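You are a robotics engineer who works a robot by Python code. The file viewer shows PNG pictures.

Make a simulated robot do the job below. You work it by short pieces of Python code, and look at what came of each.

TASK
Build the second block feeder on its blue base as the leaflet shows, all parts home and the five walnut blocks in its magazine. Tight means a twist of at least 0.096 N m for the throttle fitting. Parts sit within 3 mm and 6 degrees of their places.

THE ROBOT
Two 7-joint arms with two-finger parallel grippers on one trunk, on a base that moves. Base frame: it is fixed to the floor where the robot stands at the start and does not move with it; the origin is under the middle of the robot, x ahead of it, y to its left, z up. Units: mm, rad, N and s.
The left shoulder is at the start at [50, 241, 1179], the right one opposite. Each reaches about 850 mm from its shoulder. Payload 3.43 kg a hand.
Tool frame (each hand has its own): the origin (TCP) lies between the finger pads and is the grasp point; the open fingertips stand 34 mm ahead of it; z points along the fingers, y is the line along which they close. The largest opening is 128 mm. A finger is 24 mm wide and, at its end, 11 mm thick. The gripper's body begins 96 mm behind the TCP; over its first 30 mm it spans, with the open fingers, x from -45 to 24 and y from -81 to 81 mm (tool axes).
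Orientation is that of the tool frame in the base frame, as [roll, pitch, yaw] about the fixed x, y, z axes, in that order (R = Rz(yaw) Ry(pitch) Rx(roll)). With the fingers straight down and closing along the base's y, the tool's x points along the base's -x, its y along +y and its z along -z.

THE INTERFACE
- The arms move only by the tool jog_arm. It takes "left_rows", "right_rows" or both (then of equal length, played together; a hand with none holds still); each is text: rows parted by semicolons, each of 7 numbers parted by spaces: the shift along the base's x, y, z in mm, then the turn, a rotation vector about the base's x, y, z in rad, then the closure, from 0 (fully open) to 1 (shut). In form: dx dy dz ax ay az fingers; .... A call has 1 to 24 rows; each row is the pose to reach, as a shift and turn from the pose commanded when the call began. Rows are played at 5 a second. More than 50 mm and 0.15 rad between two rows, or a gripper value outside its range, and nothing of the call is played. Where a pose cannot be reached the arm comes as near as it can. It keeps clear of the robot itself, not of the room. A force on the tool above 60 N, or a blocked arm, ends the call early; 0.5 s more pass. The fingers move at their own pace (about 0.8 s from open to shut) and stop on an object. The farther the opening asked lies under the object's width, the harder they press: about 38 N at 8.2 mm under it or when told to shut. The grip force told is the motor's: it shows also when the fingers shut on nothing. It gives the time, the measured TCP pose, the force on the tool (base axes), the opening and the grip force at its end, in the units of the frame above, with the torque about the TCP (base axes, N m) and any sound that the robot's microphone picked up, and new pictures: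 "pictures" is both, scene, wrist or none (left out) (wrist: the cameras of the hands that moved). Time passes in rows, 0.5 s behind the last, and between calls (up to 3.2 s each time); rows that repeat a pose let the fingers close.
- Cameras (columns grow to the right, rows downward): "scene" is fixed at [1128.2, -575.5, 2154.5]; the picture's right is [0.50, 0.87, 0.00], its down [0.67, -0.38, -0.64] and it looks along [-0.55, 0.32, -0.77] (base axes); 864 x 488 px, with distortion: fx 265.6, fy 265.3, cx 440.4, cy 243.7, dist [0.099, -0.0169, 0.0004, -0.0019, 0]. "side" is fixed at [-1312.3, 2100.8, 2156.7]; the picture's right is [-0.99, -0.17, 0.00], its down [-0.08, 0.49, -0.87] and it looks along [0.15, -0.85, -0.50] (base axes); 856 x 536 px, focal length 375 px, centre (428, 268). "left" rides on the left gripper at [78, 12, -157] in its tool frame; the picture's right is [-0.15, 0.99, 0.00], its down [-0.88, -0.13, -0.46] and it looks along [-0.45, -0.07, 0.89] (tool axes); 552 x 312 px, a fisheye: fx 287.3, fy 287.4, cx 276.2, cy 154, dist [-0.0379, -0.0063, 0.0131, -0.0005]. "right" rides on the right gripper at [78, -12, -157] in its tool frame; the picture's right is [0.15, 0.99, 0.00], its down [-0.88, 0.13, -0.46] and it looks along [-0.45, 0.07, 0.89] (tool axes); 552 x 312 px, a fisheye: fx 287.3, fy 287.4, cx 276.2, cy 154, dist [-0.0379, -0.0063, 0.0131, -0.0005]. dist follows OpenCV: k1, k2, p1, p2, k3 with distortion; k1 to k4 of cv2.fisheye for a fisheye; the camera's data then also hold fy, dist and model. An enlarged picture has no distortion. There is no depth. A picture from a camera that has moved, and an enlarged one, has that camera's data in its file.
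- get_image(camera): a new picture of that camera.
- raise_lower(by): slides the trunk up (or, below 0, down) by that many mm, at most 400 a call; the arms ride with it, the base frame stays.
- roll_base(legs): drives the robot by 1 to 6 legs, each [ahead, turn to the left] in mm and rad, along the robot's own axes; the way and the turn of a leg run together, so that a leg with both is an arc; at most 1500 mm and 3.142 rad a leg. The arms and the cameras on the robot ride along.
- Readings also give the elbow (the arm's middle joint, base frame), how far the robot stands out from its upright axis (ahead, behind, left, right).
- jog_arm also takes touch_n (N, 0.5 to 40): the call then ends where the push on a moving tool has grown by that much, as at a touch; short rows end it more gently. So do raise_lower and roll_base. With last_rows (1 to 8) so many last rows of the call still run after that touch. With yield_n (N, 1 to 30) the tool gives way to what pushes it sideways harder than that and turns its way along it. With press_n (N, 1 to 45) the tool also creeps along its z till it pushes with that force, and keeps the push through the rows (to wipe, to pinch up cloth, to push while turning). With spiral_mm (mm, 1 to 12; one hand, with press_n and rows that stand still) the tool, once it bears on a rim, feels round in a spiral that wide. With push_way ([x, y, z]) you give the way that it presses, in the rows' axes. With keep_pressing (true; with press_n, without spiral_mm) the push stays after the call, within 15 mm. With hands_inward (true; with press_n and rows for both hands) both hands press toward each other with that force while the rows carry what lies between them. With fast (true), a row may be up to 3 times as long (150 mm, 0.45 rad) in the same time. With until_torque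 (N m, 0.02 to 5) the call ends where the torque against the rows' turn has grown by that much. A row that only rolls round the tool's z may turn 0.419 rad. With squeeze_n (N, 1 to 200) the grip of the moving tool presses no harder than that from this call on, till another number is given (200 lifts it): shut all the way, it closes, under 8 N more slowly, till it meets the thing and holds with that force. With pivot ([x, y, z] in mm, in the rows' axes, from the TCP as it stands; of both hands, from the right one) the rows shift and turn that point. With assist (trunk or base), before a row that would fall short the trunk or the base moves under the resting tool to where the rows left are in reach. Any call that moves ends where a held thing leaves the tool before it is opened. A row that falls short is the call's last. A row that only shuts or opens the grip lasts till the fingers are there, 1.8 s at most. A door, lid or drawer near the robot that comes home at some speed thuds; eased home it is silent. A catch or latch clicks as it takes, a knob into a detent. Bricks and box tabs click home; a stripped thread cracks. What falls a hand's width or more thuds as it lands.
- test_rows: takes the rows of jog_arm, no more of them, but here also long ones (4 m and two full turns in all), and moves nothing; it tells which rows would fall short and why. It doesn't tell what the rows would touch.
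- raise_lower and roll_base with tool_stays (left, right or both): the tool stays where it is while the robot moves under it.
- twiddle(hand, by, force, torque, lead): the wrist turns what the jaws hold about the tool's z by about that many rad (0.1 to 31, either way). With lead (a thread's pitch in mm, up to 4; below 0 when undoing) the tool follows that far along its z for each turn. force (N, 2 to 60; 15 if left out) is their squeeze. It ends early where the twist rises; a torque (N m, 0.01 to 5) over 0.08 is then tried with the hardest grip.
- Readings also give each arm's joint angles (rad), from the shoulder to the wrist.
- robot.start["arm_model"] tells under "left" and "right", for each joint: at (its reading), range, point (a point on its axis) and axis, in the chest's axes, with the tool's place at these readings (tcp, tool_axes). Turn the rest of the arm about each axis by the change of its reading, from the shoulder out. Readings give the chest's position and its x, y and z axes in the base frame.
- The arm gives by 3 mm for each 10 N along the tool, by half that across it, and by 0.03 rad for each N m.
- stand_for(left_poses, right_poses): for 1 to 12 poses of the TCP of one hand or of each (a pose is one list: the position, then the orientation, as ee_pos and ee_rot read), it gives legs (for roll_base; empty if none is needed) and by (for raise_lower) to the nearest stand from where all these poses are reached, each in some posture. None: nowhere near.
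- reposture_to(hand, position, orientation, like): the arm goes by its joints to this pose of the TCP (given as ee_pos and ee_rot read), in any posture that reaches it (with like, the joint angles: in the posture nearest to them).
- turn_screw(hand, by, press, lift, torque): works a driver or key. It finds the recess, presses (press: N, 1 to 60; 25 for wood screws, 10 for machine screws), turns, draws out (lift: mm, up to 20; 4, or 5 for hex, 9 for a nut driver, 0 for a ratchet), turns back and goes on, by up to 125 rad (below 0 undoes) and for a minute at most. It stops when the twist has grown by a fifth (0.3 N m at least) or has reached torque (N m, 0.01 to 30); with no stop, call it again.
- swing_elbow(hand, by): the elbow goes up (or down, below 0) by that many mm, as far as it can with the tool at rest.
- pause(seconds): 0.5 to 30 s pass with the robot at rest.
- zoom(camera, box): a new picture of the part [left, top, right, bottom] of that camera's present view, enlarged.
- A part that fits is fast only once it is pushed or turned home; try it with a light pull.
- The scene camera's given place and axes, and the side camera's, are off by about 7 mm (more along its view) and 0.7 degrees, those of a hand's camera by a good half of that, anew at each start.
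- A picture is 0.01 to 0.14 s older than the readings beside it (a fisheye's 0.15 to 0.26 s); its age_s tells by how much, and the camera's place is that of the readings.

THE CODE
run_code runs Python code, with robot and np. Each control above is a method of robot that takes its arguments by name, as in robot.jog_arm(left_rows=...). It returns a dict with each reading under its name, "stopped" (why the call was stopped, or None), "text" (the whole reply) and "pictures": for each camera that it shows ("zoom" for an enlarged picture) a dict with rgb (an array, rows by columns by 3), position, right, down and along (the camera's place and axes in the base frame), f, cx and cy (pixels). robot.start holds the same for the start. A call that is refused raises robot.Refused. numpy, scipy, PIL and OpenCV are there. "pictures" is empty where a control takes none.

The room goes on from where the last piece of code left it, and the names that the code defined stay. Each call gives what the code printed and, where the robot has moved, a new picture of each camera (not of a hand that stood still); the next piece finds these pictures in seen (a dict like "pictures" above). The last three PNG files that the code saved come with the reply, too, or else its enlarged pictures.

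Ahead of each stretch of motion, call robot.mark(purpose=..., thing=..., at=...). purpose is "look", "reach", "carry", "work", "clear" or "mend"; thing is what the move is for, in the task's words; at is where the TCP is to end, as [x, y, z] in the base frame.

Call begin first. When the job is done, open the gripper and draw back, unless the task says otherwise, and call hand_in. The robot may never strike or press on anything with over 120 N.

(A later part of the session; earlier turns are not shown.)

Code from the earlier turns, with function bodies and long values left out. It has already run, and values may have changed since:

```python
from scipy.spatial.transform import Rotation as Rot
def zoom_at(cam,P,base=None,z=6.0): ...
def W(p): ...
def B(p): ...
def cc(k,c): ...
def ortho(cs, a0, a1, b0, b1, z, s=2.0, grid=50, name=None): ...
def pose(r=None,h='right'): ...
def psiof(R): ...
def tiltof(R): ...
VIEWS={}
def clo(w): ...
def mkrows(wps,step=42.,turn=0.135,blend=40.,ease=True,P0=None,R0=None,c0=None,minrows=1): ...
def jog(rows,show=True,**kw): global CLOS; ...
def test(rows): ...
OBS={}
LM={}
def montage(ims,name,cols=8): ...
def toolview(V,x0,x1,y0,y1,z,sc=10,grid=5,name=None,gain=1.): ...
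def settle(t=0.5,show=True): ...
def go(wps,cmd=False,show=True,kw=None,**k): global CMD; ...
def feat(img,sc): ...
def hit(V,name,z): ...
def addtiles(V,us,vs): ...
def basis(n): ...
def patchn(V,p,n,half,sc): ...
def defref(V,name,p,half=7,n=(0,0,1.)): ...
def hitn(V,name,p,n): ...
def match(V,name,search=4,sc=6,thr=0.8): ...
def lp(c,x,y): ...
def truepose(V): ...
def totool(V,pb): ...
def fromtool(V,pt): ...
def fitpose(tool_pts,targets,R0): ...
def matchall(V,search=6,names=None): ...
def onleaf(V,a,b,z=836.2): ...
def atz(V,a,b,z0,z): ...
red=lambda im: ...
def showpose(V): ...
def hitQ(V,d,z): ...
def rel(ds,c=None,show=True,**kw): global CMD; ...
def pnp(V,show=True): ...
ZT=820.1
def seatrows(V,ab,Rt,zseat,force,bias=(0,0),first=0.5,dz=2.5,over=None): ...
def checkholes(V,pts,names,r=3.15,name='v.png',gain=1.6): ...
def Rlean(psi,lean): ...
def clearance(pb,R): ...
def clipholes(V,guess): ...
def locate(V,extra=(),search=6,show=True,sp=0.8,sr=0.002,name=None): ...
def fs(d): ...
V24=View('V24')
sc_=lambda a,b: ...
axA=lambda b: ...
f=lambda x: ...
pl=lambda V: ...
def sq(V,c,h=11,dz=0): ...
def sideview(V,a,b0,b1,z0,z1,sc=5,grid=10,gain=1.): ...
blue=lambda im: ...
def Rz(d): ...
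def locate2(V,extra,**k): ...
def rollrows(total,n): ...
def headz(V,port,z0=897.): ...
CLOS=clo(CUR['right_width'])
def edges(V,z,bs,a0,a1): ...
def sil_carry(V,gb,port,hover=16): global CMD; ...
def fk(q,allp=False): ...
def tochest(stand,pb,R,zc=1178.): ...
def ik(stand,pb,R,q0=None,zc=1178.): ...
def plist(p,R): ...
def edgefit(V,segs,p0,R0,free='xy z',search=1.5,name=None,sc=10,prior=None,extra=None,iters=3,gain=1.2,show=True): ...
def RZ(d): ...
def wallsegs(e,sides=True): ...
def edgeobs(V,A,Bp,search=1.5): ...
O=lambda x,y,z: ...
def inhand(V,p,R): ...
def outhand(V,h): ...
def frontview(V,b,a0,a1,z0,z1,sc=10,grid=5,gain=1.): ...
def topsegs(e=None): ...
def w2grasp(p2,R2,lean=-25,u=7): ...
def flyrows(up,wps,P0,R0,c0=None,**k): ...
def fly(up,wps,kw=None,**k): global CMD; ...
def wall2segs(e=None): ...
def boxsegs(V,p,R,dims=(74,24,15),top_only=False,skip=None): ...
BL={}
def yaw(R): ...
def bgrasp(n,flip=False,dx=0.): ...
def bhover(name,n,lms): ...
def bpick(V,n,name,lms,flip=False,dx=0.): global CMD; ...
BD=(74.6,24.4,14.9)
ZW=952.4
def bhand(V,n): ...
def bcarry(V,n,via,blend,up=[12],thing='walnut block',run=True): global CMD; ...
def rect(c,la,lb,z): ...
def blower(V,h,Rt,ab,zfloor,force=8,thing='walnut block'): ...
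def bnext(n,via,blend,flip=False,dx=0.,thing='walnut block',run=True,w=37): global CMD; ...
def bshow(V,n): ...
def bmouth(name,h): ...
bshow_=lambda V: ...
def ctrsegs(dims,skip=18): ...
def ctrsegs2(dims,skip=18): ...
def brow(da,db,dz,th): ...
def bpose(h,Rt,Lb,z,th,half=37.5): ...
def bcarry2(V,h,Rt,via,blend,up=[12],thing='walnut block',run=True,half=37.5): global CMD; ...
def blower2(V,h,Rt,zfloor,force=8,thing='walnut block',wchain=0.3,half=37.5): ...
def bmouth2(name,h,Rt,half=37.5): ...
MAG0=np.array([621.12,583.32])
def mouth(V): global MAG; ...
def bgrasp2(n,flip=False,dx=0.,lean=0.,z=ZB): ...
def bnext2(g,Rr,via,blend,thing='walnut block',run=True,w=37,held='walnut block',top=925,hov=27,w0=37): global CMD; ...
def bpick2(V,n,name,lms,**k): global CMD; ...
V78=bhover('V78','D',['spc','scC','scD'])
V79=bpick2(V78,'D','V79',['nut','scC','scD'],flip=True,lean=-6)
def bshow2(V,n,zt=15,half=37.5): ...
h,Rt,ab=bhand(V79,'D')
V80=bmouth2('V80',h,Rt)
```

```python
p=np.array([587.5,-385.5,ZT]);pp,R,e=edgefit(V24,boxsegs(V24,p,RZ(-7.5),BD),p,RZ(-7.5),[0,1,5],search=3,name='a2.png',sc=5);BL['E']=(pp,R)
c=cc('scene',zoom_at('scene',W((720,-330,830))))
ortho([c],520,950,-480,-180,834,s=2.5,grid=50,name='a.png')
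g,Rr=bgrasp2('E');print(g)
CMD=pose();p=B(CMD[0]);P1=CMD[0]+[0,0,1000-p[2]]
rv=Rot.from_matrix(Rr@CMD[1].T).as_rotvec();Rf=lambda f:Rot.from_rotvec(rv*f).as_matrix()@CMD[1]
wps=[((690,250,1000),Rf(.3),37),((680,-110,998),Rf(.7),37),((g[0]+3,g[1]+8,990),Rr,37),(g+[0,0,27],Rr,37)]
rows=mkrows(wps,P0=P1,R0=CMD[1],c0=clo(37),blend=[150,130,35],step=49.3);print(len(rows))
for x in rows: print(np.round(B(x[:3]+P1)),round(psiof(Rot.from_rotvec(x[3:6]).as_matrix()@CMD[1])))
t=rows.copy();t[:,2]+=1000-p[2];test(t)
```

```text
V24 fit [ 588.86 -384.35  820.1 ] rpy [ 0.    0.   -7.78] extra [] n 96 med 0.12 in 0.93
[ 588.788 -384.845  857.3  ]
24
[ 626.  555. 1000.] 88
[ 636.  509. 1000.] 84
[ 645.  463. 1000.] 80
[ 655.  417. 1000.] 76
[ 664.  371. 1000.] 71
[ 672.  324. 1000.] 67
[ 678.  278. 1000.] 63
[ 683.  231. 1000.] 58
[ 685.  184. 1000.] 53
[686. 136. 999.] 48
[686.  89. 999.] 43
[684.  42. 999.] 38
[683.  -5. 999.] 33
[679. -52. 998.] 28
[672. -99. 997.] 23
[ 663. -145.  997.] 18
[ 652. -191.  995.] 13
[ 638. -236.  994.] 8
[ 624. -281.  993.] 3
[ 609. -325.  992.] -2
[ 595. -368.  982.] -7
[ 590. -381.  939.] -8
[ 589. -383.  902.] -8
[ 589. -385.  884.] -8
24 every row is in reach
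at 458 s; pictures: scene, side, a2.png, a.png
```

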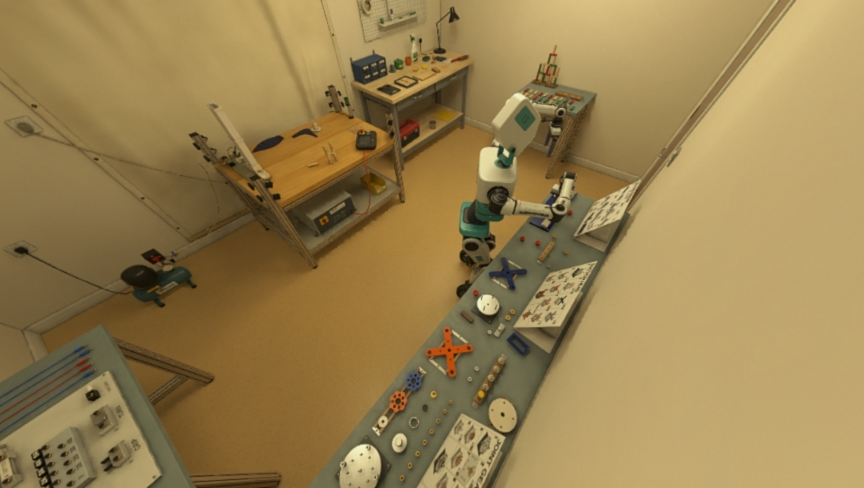

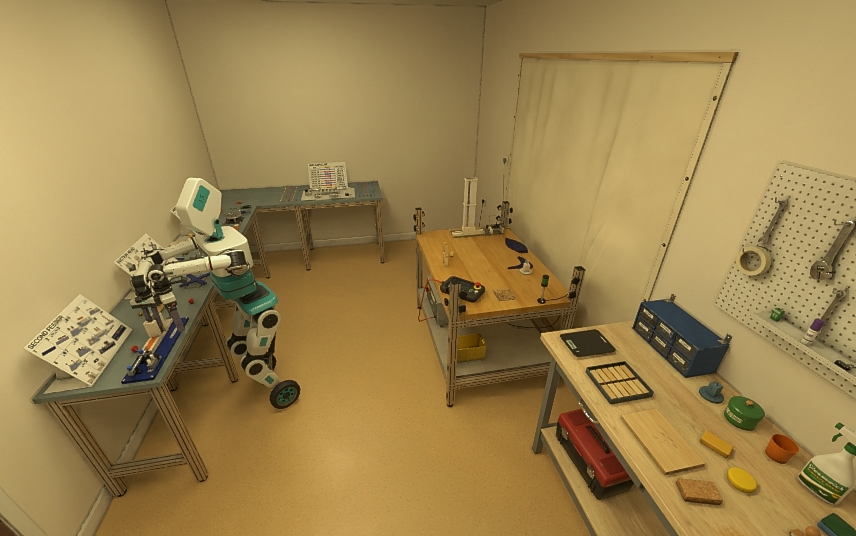

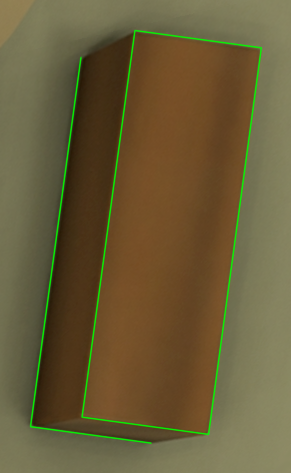

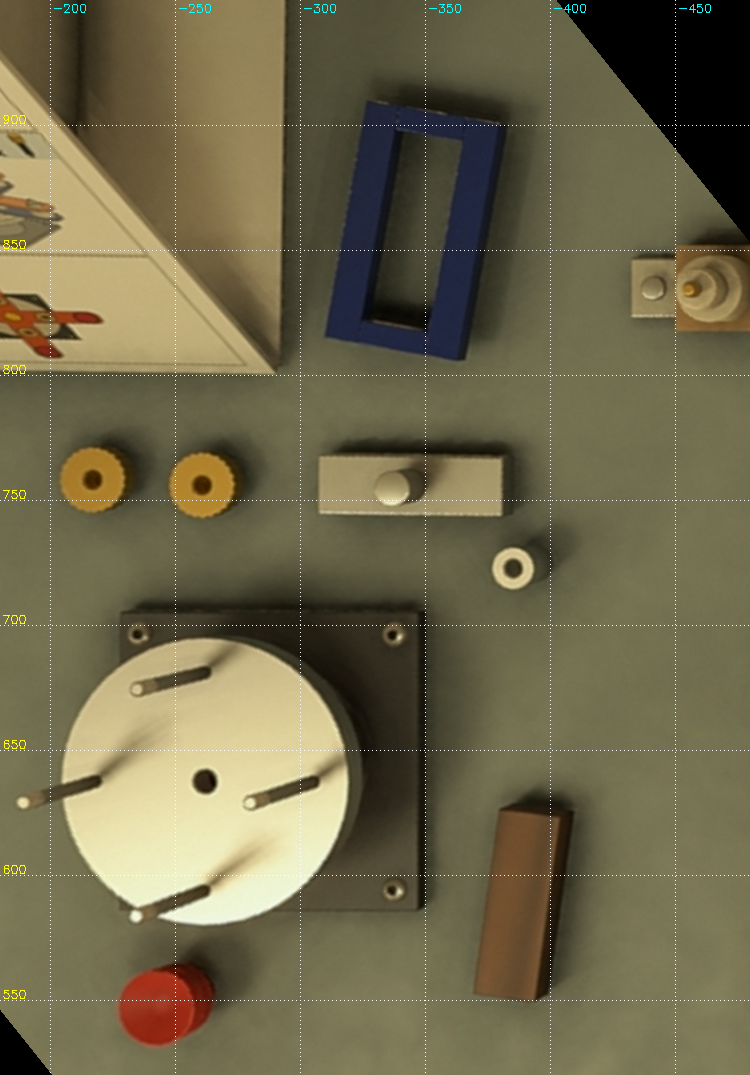

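```python
def riseout(w,z=1000,thing='walnut block'):
    global CMD
    CMD=pose();p=B(CMD[0]);U=z-p[2];k=int(np.ceil((U-16)/40));c=clo(w)
    robot.mark(purpose='clear',thing=thing,at=list(map(float,W((p[0],p[1],z)))))
    r=jog([[0,0,u,0,0,0,c] for u in [0,16]+list(np.linspace(16,U,k+1)[1:])]);CMD=(CMD[0]+[0,0,U],CMD[1]);return r
r=riseout(37)
robot.mark(purpose='reach',thing='walnut block',at=list(map(float,W(g))))
r=go(wps,cmd=True,blend=[150,130,35],step=49.3)
settle()
V81=bhover('V81','E',[])
V81.top(520,800,-470,-250,835,4,10,name='a2.png',gain=1.2)
```

```text
t=459.0 stop=None TCP(b)=[ 623.18  578.48 1000.4 ] psi=90.05 tilt=[0.26 5.83] F(b)=[ 0.3  0.3 -0.2] T(b)=[0.04 0.01 0.02] w=36.7 g=0.1
   q [ 1.58  0.06 -1.38  1.35 -1.63  1.66  0.27] elbow [ 681.  264. 1180.] chest [ 247.1  279.2 1175.2]
   > right joints allow a turn about the tool's z of: [2.793, -3.142]
t=464.2 stop=None TCP(b)=[ 591.32 -385.61  884.6 ] psi=-7.87 tilt=[0.09 0.25] F(b)=[-0.7 -0.2  0.4] T(b)=[-0.    0.05 -0.01] w=36.7 g=0.0
   q [ 1.67  2.4  -1.73  1.23 -1.61  1.46 -0.46] elbow [ 358. -204. 1153.] chest [ 247.1  279.8 1178.5]
   > right joints allow a turn about the tool's z of: [3.491, -2.443]
t=464.7 stop=None TCP(b)=[ 591.55 -385.27  884.6 ] psi=-7.87 tilt=[0.15 0.24] F(b)=[ 0.3  0.7 -0.9] T(b)=[ 0.01 -0.01  0.  ] w=36.7 g=0.1
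   q [ 1.67  2.4  -1.73  1.24 -1.61  1.46 -0.46] elbow [ 354. -201. 1150.] chest [ 247.2  279.7 1178.2]
Traceback (most recent call last):
  File "code130", line 7, in bhover
    V=View(name);locate(V,lms,name=None);showpose(V)
                 ~~~~~~^^^^^^^^^^^^^^^^^
  File "code51", line 11, in locate
    pnp(V,False);c=V.cam();bad={}
    ~~~^^^^^^^^^
  File "code38", line 10, in pnp
    ob=[(n,d) for (v,n),d in OBS.items() if v==V.name and n in LM];X=W(np.array([LM[n] for n,_ in ob]));D=np.array([d for _,d in ob]);arm=V.P-V.raw['position']
                                                                     ~^^^^^^^^^^^^^^^^^^^^^^^^^^^^^^^^^
  File "code9", line 8, in W
    def W(p): return np.array(p,float)@RB.T   # bench -> base frame
                     ~~~~~~~~~~~~~~~~~^~~~~
ValueError: matmul: Input operand 1 has a mismatch in its core dimension 0, with gufunc signature (n?,k),(k,m?)->(n?,m?) (size 3 is different from 0)
at 465 s; pictures: scene, right, side, 2768_zoom.png, 2769_zoom.png, 2770_zoom.png
```

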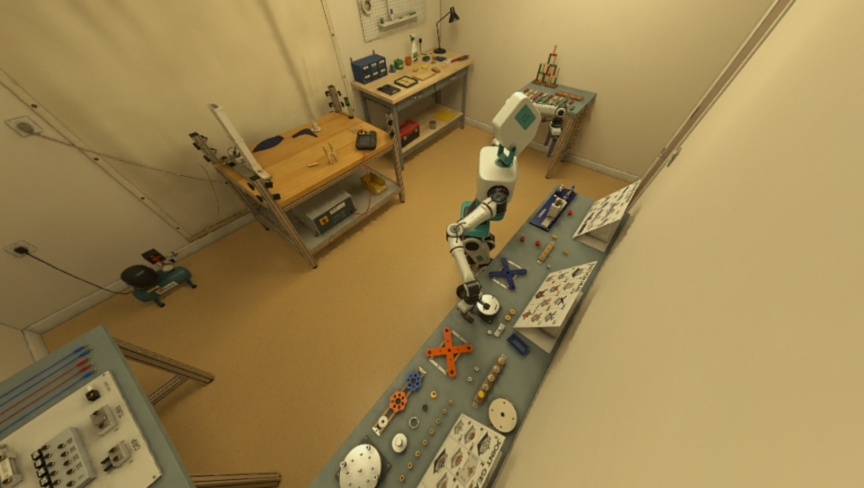

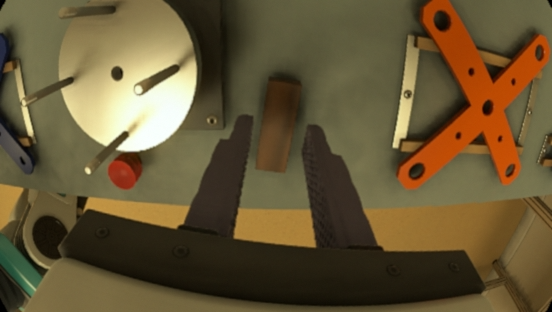

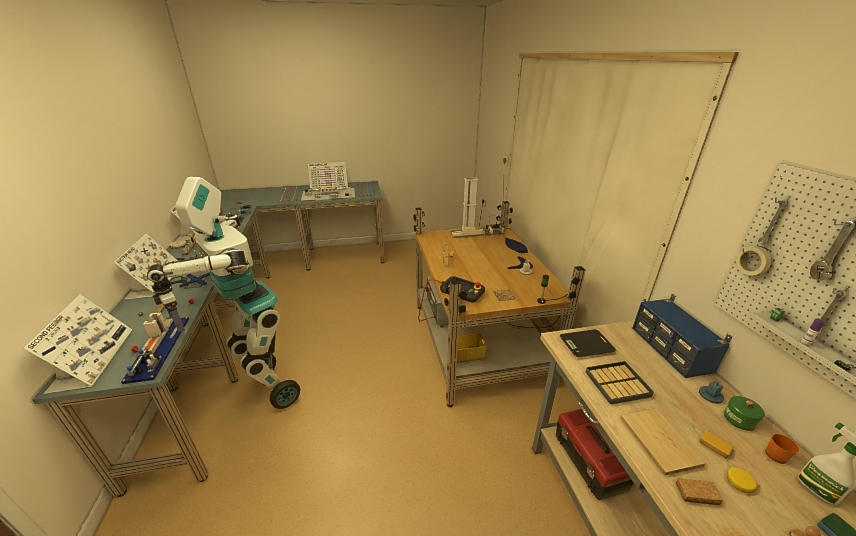

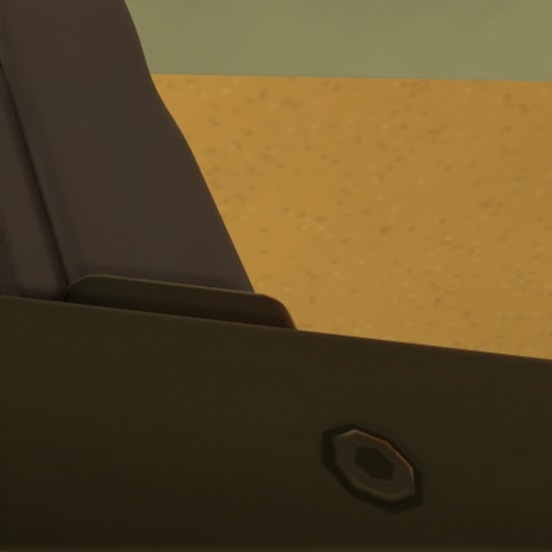

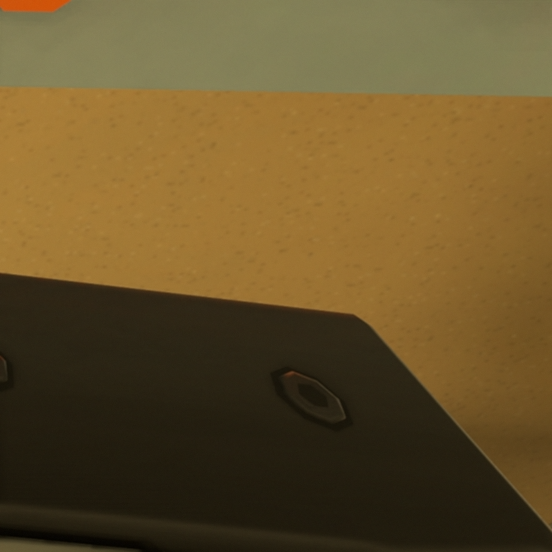

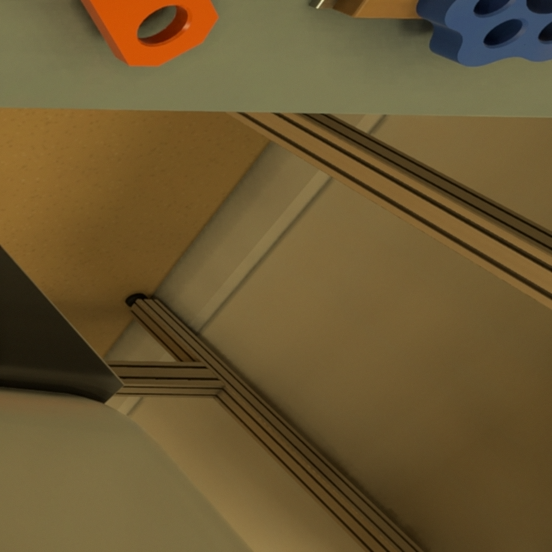

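```python
_pnp=pnp
def pnp(V,show=True):
    if any(v==V.name and n in LM for (v,n) in OBS): return _pnp(V,show)
V81=VIEWS['V81'];showpose(V81)
p,R=BL['E']
_=edgefit(V81,boxsegs(V81,p,R,(74.45,24.7,14.9)),p,R,[0,1,2,5],search=3.5)
p,R,_=edgefit(V81,boxsegs(V81,p,R,BD),p,R,[0,1,5],search=3.5,name='a.png',sc=6);BL['E']=(p,R)
V81.top(520,720,-470,-250,835,4,10,name='a2.png',gain=1.2)
```

```text
V81 true [ 591.551 -385.271  884.6  ] psi -7.87 tilt [0.15  0.245] read [ 591.551 -385.271  884.6  ]
V81 fit [ 589.61 -383.94  820.47] rpy [ 0.    0.   -8.34] extra [] n 72 med 0.17 in 0.53
V81 fit [ 589.48 -383.94  820.1 ] rpy [ 0.    0.   -8.59] extra [] n 72 med 0.17 in 0.56
at 465 s; pictures: a.png, a2.png
```

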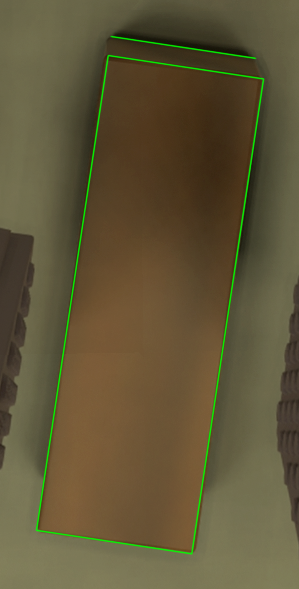

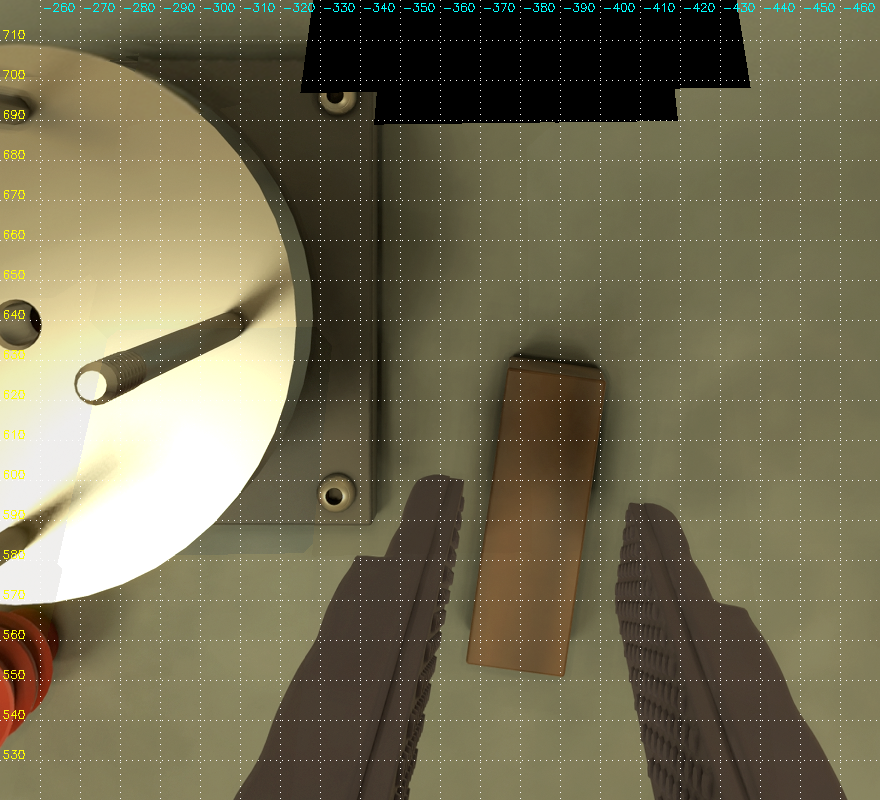

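```python
BL['E']=(np.array([589.5,-384,ZT]),RZ(-8.0))
V82=bpick2(V81,'E','V82',[])
if V82: bshow2(V82,'E')
```

```text
t=466.3 stop=None TCP(b)=[ 589.34 -382.93  857.9 ] psi=-7.81 tilt=[-0.15 -0.25] F(b)=[ 0.6  0.3 -0.4] T(b)=[0.   0.01 0.03] w=36.7 g=0.0
   q [ 1.71  2.4  -1.81  1.23 -1.62  1.4  -0.46] elbow [ 356. -201. 1146.] chest [ 247.2  279.8 1178.2]
   > right joints allow a turn about the tool's z of: [3.491, -2.443]
t=467.6 stop=None TCP(b)=[ 589.21 -382.99  857.8 ] psi=-7.81 tilt=[-0.15 -0.25] F(b)=[ 0.3 -0.2 -0.7] T(b)=[ 0.   -0.02 -0.02] w=23.7 g=38.7
   q [ 1.71  2.4  -1.81  1.23 -1.62  1.4  -0.46] elbow [ 356. -201. 1146.] chest [ 247.2  279.7 1178.2]
   > right joints allow a turn about the tool's z of: [3.491, -2.443]
V82 true [ 589.206 -382.992  857.8  ] psi -7.81 tilt [-0.149 -0.245] read [ 589.206 -382.992  857.8  ]
V82 fit [ 589.95 -383.29  820.1 ] rpy [ 0.    0.   -7.84] extra [75.28 24.09 13.63] n 47 med 0.01 in 0.79
in hand [ 0.855  0.024 37.699] yaw to tool -0.03
at 468 s; pictures: scene, right, side, a.png, a2.png
```

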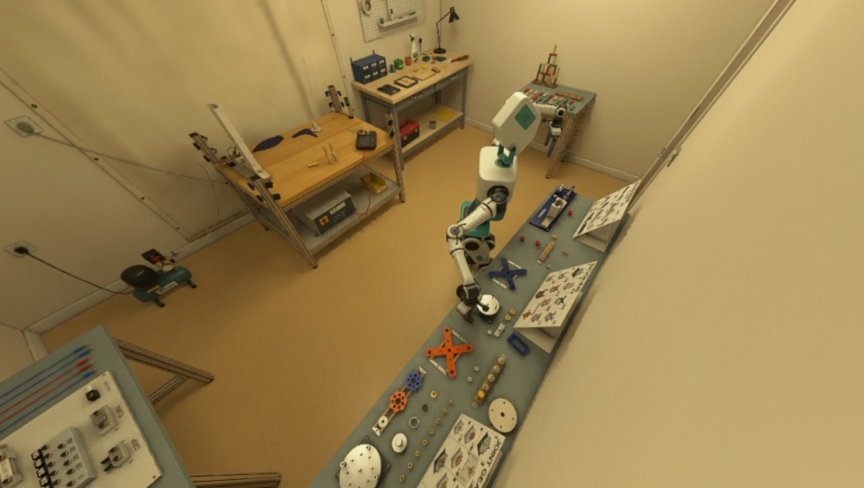

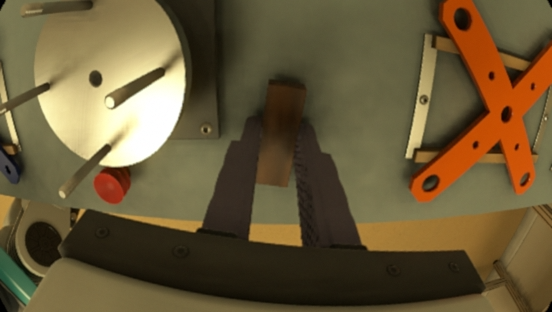

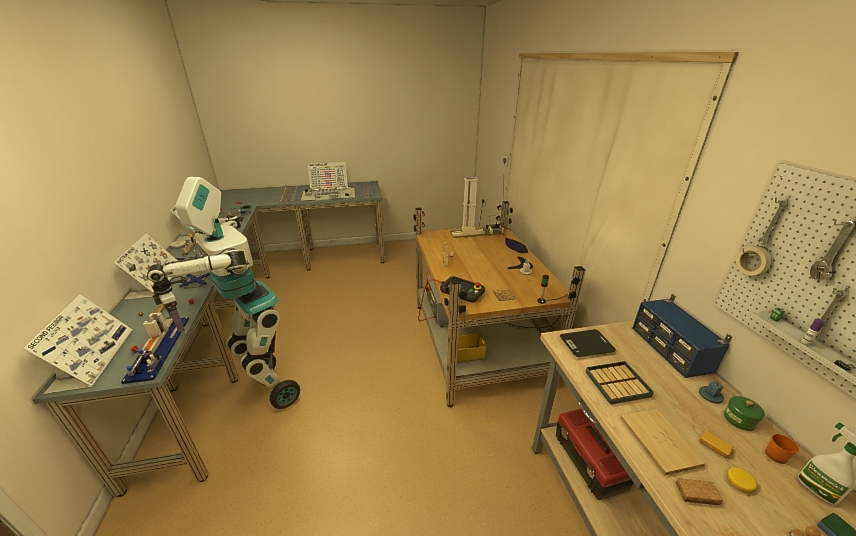

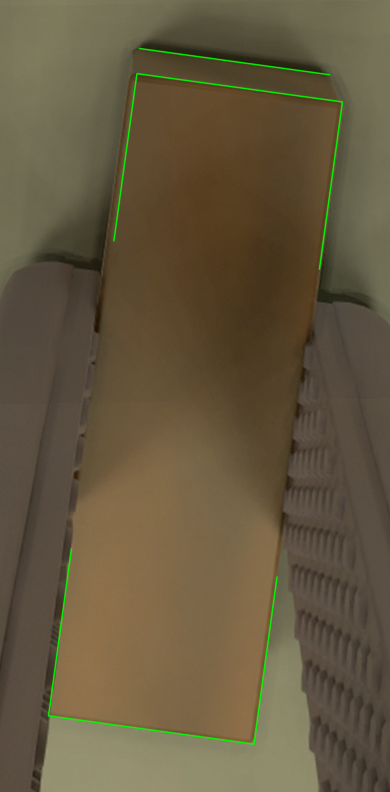

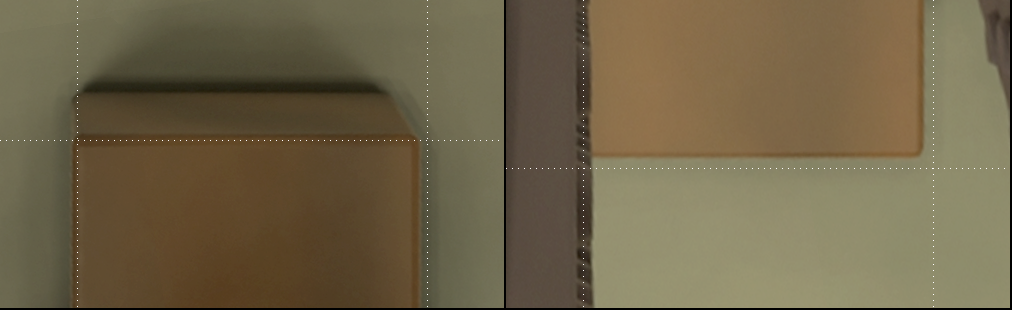

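```python
def farcarry(V,Pend,Rend,via,blend,zl=985,thing='walnut block',run=True,drift=(0,0),lift=11):
    global CMD
    P0,Rg=truepose(V);p0=B(P0);U=zl-p0[2];up=[[*W([drift[0]*f,drift[1]*f,U*f]),0,0,0,CLOS] for f in(0.1,0.4,0.75,1)]
    P1=P0+np.array(up[-1][:3]);p=B(Pend);rv=Rot.from_matrix(Rend@Rg.T).as_rotvec();d=np.array(via[-1][0][:2])-p[:2];d/=np.linalg.norm(d)
    wps=[(q,Rot.from_rotvec(rv*f).as_matrix()@Rg,None) for q,f in via]+[((*(p[:2]+3*d),p[2]+lift),Rend,None),(p,Rend,None)]
    if not run:
        rows=mkrows(wps,P0=P1,R0=Rg,blend=blend,step=49.3);t=rows.copy();t[:,:3]+=up[-1][:3];test(t)
        for x in rows: Rr=Rot.from_rotvec(x[3:6]).as_matrix()@Rg;print(np.round(B(x[:3]+P1)),round(psiof(Rr)),np.round(tiltof(Rr)))
        return
    robot.mark(purpose='carry',thing=thing,at=list(map(float,Pend)))
    r=jog(up)
    if r['stopped']: return r
    CMD=(P1,Rg);r=go(wps,cmd=True,blend=blend,step=49.3);settle();return r
h,Rt,ab=bhand(V82,'E');h[0]=1.3;MAG=np.array([621.3,583.15])
Pe,Re=bpose(h,Rt,36.2,ZW+5,5)
via=[((680,-110,1008),0.3),((690,250,1012),0.7)]
farcarry(V82,Pe,Re,via,[130,150,8],run=False)
```

```text
22 every row is in reach
[ 597. -360.  987.] -5 [-0. -0.]
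[ 612. -315.  991.] -1 [0. 0.]
[ 627. -270.  995.] 4 [0. 0.]
[ 642. -224.  998.] 9 [1. 0.]
[ 655. -179. 1002.] 14 [1. 1.]
[ 666. -132. 1005.] 19 [1. 1.]
[ 674.  -85. 1007.] 24 [1. 1.]
[ 680.  -37. 1008.] 29 [1. 2.]
[ 683.   10. 1009.] 35 [1. 2.]
[ 685.   58. 1010.] 40 [1. 2.]
[ 686.  106. 1010.] 45 [1. 2.]
[ 686.  154. 1011.] 50 [1. 3.]
[ 685.  202. 1011.] 55 [1. 3.]
[ 681.  249. 1011.] 60 [1. 3.]
[ 676.  297. 1011.] 65 [1. 4.]
[ 669.  344. 1011.] 69 [1. 4.]
[ 661.  392. 1011.] 73 [1. 4.]
[ 651.  438. 1010.] 78 [1. 4.]
[ 641.  485. 1010.] 82 [1. 5.]
[ 631.  532. 1010.] 86 [0. 5.]
[ 624.  568. 1009.] 89 [0. 5.]
[622. 580. 998.] 90 [0. 5.]
at 468 s; pictures: scene, side
```

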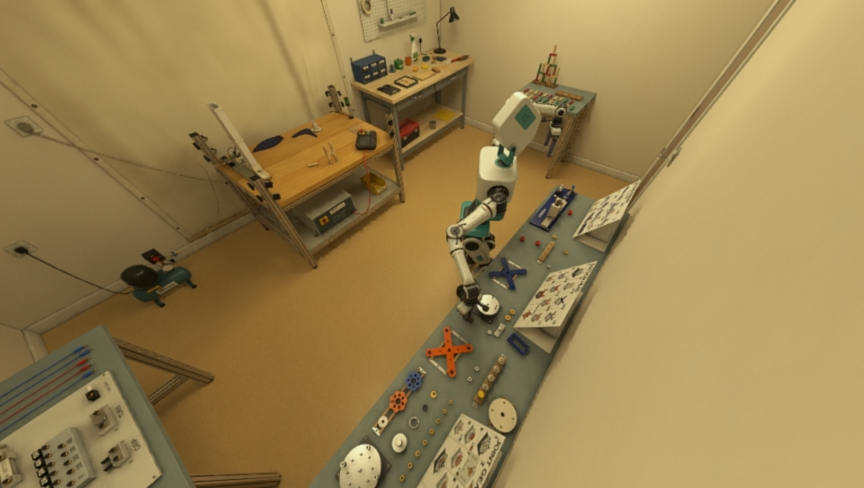

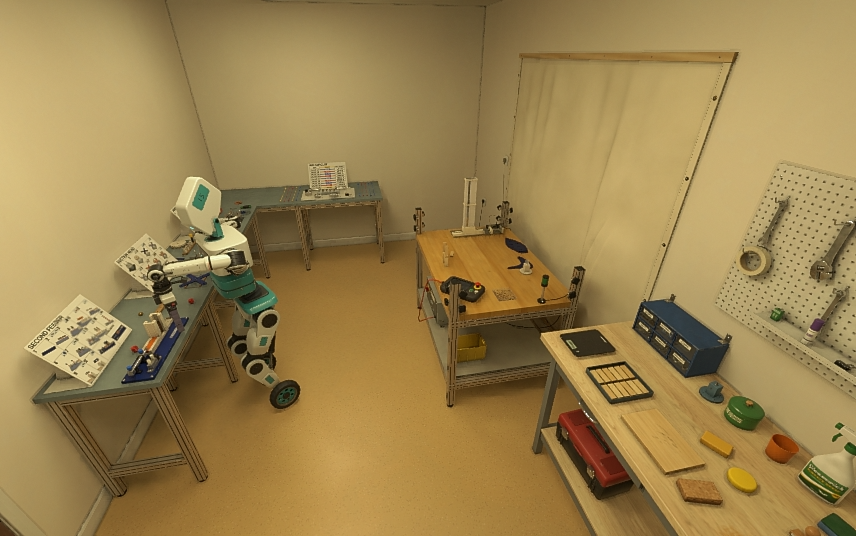

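```python
r=farcarry(V82,Pe,Re,via,[130,150,8])
V83=bmouth2('V83',h,Rt);mouth(V83)
```

```text
t=468.9 stop=None TCP(b)=[ 585.57 -383.    987.  ] psi=-7.81 tilt=[-0.21 -0.24] F(b)=[ 0.4  0.4 -0.2] T(b)=[-0.03  0.   -0.01] w=23.7 g=37.9
   q [ 1.5   2.42 -1.46  1.27 -1.54  1.65 -0.45] elbow [ 350. -200. 1199.] chest [ 248.4  279.2 1180.1]
   > right joints allow a turn about the tool's z of: [3.491, -2.443]
t=473.8 stop=None TCP(b)=[621.07 579.39 995.1 ] psi=89.82 tilt=[-0.08  4.75] F(b)=[ 0.4  0.  -0.2] T(b)=[0.   0.01 0.01] w=23.7 g=38.3
   q [ 1.57  0.05 -1.38  1.33 -1.64  1.67  0.26] elbow [ 679.  268. 1182.] chest [ 247.9  278.  1173. ]
   > right joints allow a turn about the tool's z of: [2.793, -3.142]
t=474.3 stop=None TCP(b)=[621.35 579.28 995.  ] psi=89.82 tilt=[-0.08  4.75] F(b)=[ 1.1  0.3 -0.8] T(b)=[ 0.02  0.02 -0.02] w=23.7 g=37.9
   q [ 1.57  0.05 -1.38  1.33 -1.64  1.67  0.26] elbow [ 679.  268. 1182.] chest [ 248.   278.1 1173. ]
  res {'tF': 0.07, 'tE': 0.02, 'tD': 0.02, 'tR': 0.03, 't2': 0.12, 'fa': 0.14, 'fb': 0.03, 'fc': 0.03, 'fd': 0.03, 'fe': 0.04, 'tFb': 0.08, 'fg': 0.05, 'fh': 0.02, 'fi': 0.03, 'cup3': 0.07}
V83 true [621.471 579.668 995.795] psi 89.89 tilt [-0.026  4.7  ] read [621.348 579.283 995.   ]
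V83 true [621.471 579.668 995.795] psi 89.89 tilt [-0.026  4.7  ] read [621.348 579.283 995.   ]
low edge [array([608.42, 546.71, 955.24]), array([633.41, 546.66, 955.11])] high edge [array([608.6 , 621.45, 961.55]), array([633.6 , 621.4 , 961.42])]
V83 fit [621.66 617.22 952.4 ] rpy [  0.     0.   -90.09] extra [] n 45 med 0.05 in 0.82
mouth [621.501 583.243]
at 474 s; pictures: scene, right, side, a.png
```

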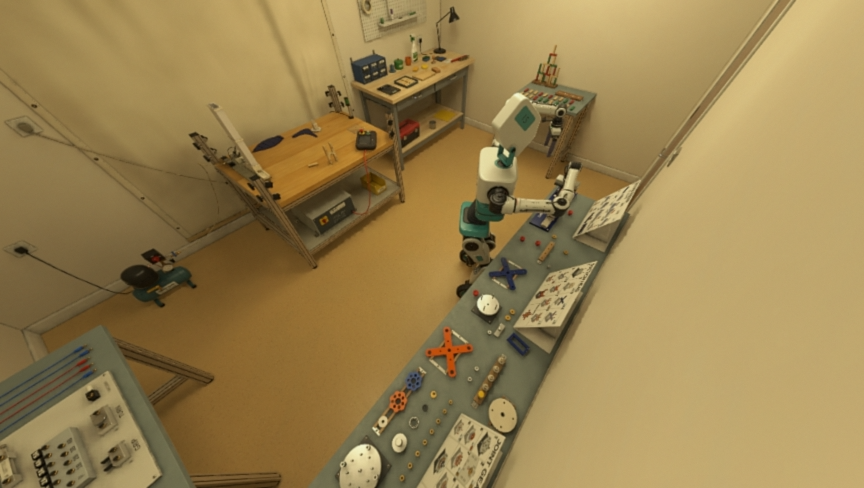

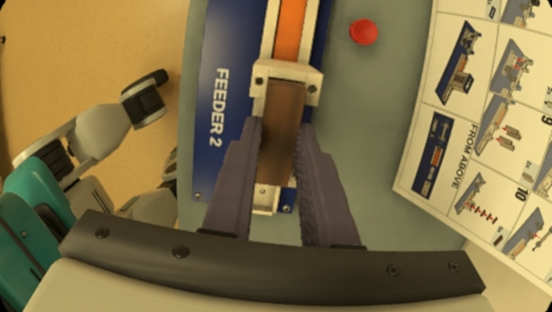

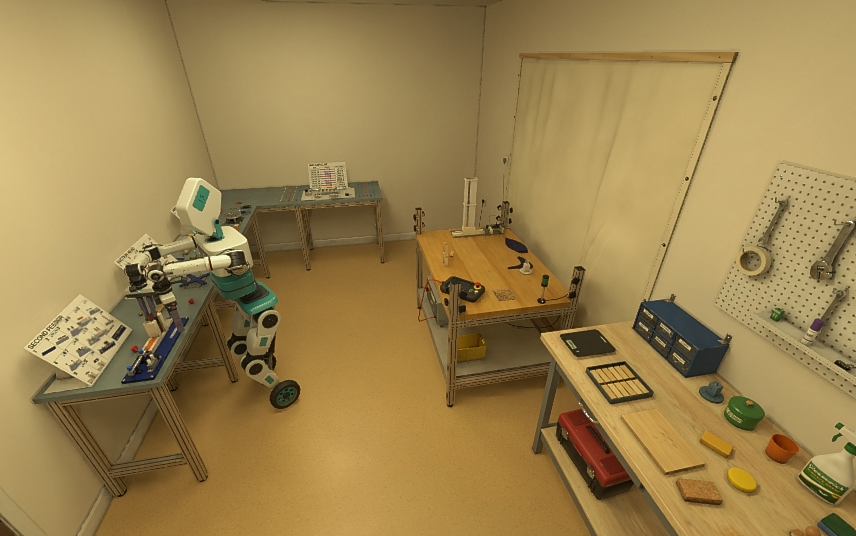

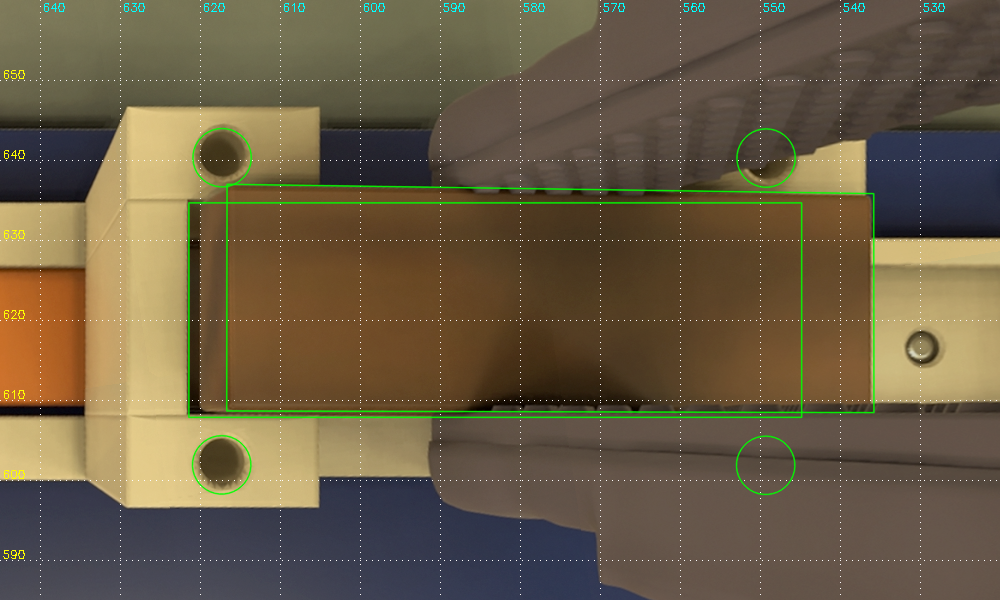

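```python
MAG=np.array([621.3,583.1])
r=blower2(V83,h,Rt,846.1+59.5)
```

```text
hover error [-0.11 -0.13 -2.33]
t=476.7 stop=stopped in row 10 (right hand): the force on the tool changed by as much as was asked; the commanded pose now lies on the row's line, as far along as the tool got TCP(b)=[621.64 579.49 989.1 ] psi=90.34 tilt=[0.43 0.92] F(b)=[-0.4 -0.3 -0.5] T(b)=[-0.   -0.03  0.01] w=23.7 g=38.1
   q [ 1.58 -0.   -1.41  1.25 -1.62  1.71  0.23] elbow [ 670.  284. 1180.] chest [ 247.8  277.9 1172.9]
   > right joints allow a turn about the tool's z of: [2.793, -3.142]
   > stopped in row 10 (right hand): the force on the tool changed by as much as was asked; the commanded pose now lies on the row's line, as far along as the tool got
went down 5.9 of 52.5
at 477 s; pictures: scene, right, side
```

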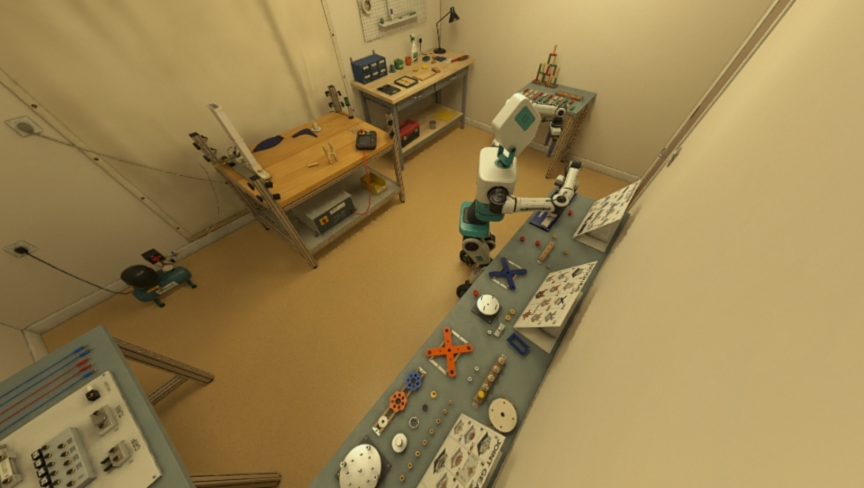

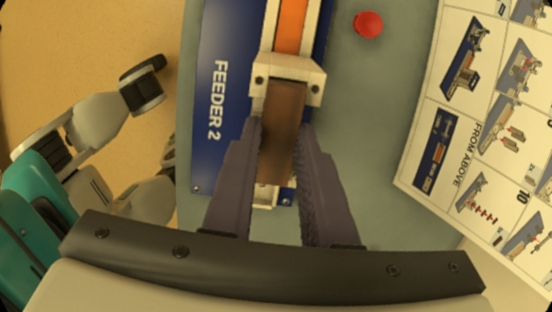

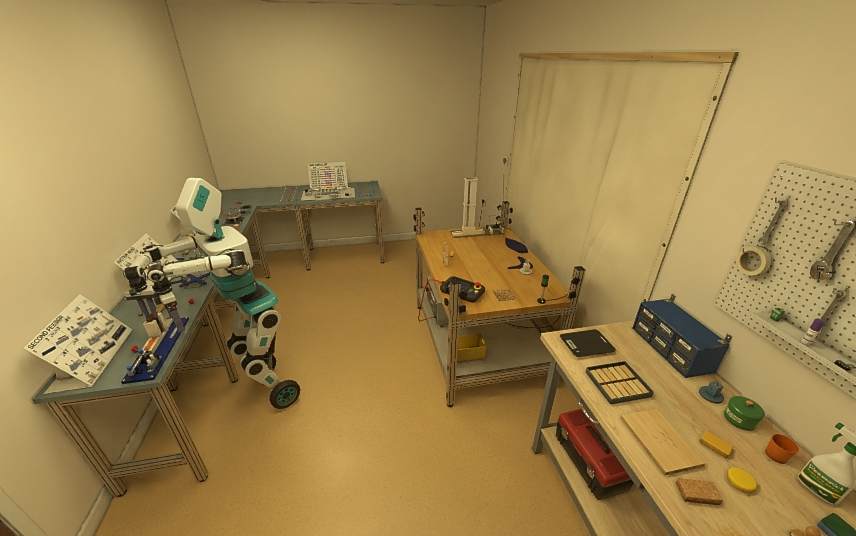

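```python
V84=bmouth2('V84',h,Rt);mouth(V84)
zt=h[2]-15
montage([np.hstack([toolview(V,24,46,-18,18,zt,sc=14,grid=2,gain=1.5),toolview(V,-44,-22,-18,18,zt,sc=14,grid=2,gain=1.5)]) for V in(V83,V84)],'a2.png',1)
V84.top(620,655,525,570,ZW,20,5,name='a3.png',gain=1.3)
```

```text
res {'tF': 0.05, 'tE': 0.04, 'tD': 0.02, 'tR': 0.05, 't2': 0.05, 'fa': 0.08, 'fb': 0.04, 'fc': 0.02, 'fd': 0.03, 'fe': 0.06, 'tFb': 0.06, 'fg': 0.04, 'fi': 0.01, 'cup3': 0.09}
V84 true [621.248 580.382 988.664] psi 90.27 tilt [0.486 0.947] read [621.642 579.492 989.1  ]
V84 true [621.248 580.382 988.664] psi 90.27 tilt [0.486 0.947] read [621.642 579.492 989.1  ]
low edge [array([608.77, 544.76, 950.25]), array([633.77, 544.86, 950.34])] high edge [array([608.46, 619.75, 951.63]), array([633.46, 619.85, 951.73])]
V84 fit [621.79 617.42 952.4 ] rpy [  0.     0.   -90.16] extra [] n 45 med 0.03 in 0.96
mouth [621.601 583.395]
at 477 s; pictures: a.png, a2.png, a3.png
```

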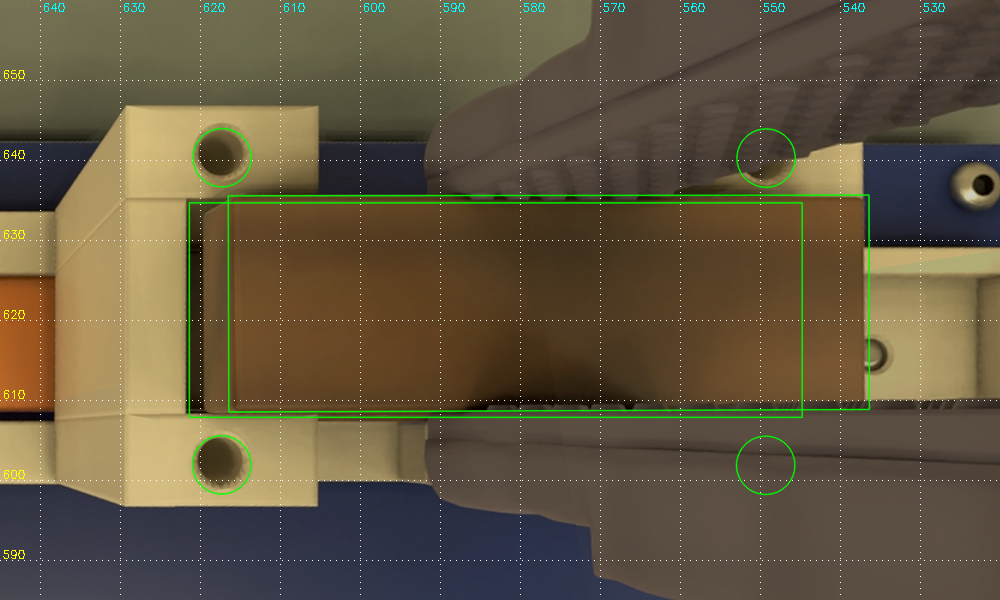

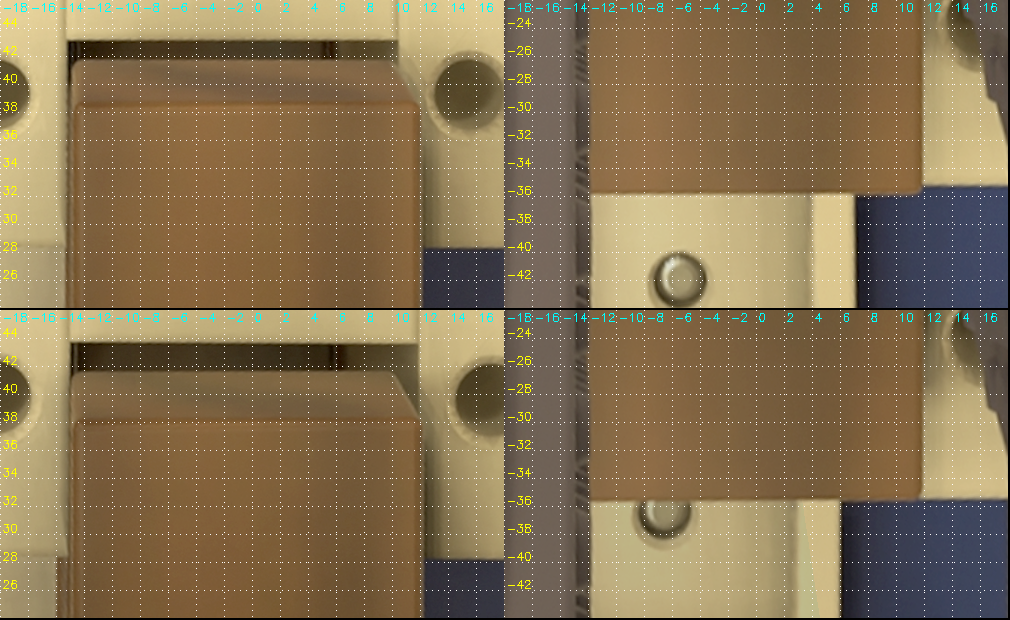

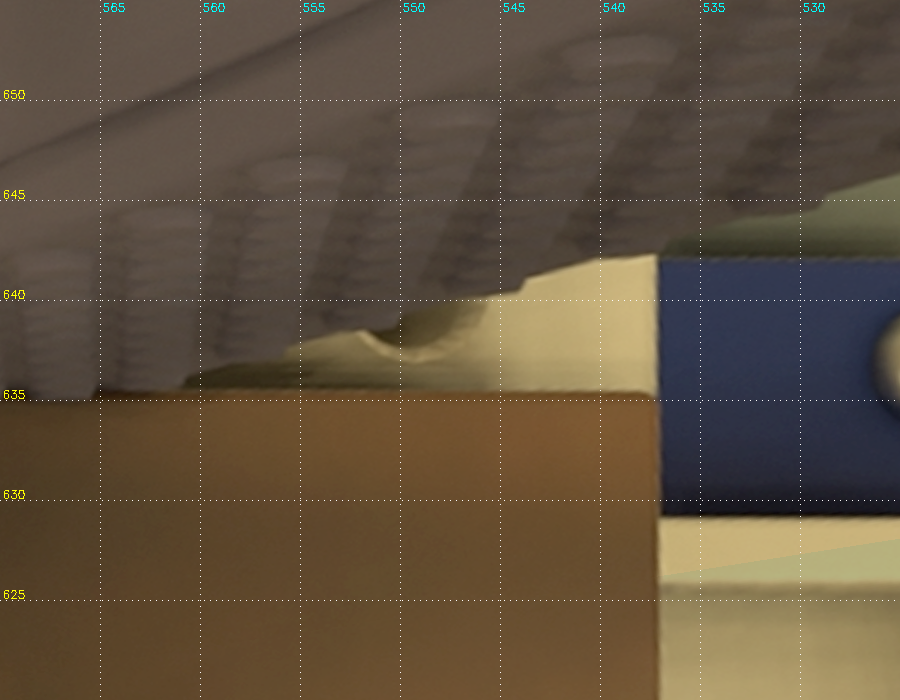

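```python
P,Rr=truepose(V84);rc=Rr@np.array([1.3,-0.45,30.0]);c0=B(P+rc);D=c0[2]-7.5-905.6;print(c0,D)
def brow(da,db,dz,th,yw):
    R=Rot.from_rotvec(W([np.radians(th),0,0]))*Rot.from_euler('z',yw,degrees=True)
    return [*(W([da,db,-dz])+rc-R.apply(rc)),*R.as_rotvec(),CLOS]
seq=[(0.8,0.3,0,0,-.3),(0.8,0.4,1.5,0,-.3),(0.8,0.5,4,-0.5,-.3),(0.6,0.8,7.5,-1.5,-.3)]+[(0.4,0.9,z,-2.2,-.3) for z in list(np.linspace(12,D-6,7))+[D-3,D,D+2.5,D+5,D+7.5]]
robot.mark(purpose='mend',thing='walnut block',at=list(map(float,W((621.5,582,905.6+37.5)))))
r=jog([brow(*s) for s in seq],touch_n=8);print('went down',B(V84.P)[2]-B(pose()[0])[2])
```

```text
[621.047 582.175 958.686] 45.58639793387681
t=480.6 stop=stopped in row 16 (right hand): the force on the tool changed by as much as was asked; the commanded pose now lies on the row's line, as far along as the tool got TCP(b)=[619.66 583.02 942.3 ] psi=89.88 tilt=[ 0.37 -1.89] F(b)=[-1.4 -0.8  1.6] T(b)=[ 0.07 -0.06  0.02] w=23.7 g=37.8
   q [ 1.52 -0.05 -1.47  1.17 -1.66  1.68  0.21] elbow [ 660.  295. 1157.] chest [ 247.8  277.8 1172.9]
   > right joints allow a turn about the tool's z of: [2.793, -3.142]
   > stopped in row 16 (right hand): the force on the tool changed by as much as was asked; the commanded pose now lies on the row's line, as far along as the tool got
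went down 46.80000000000007
at 481 s; pictures: scene, right, side
```

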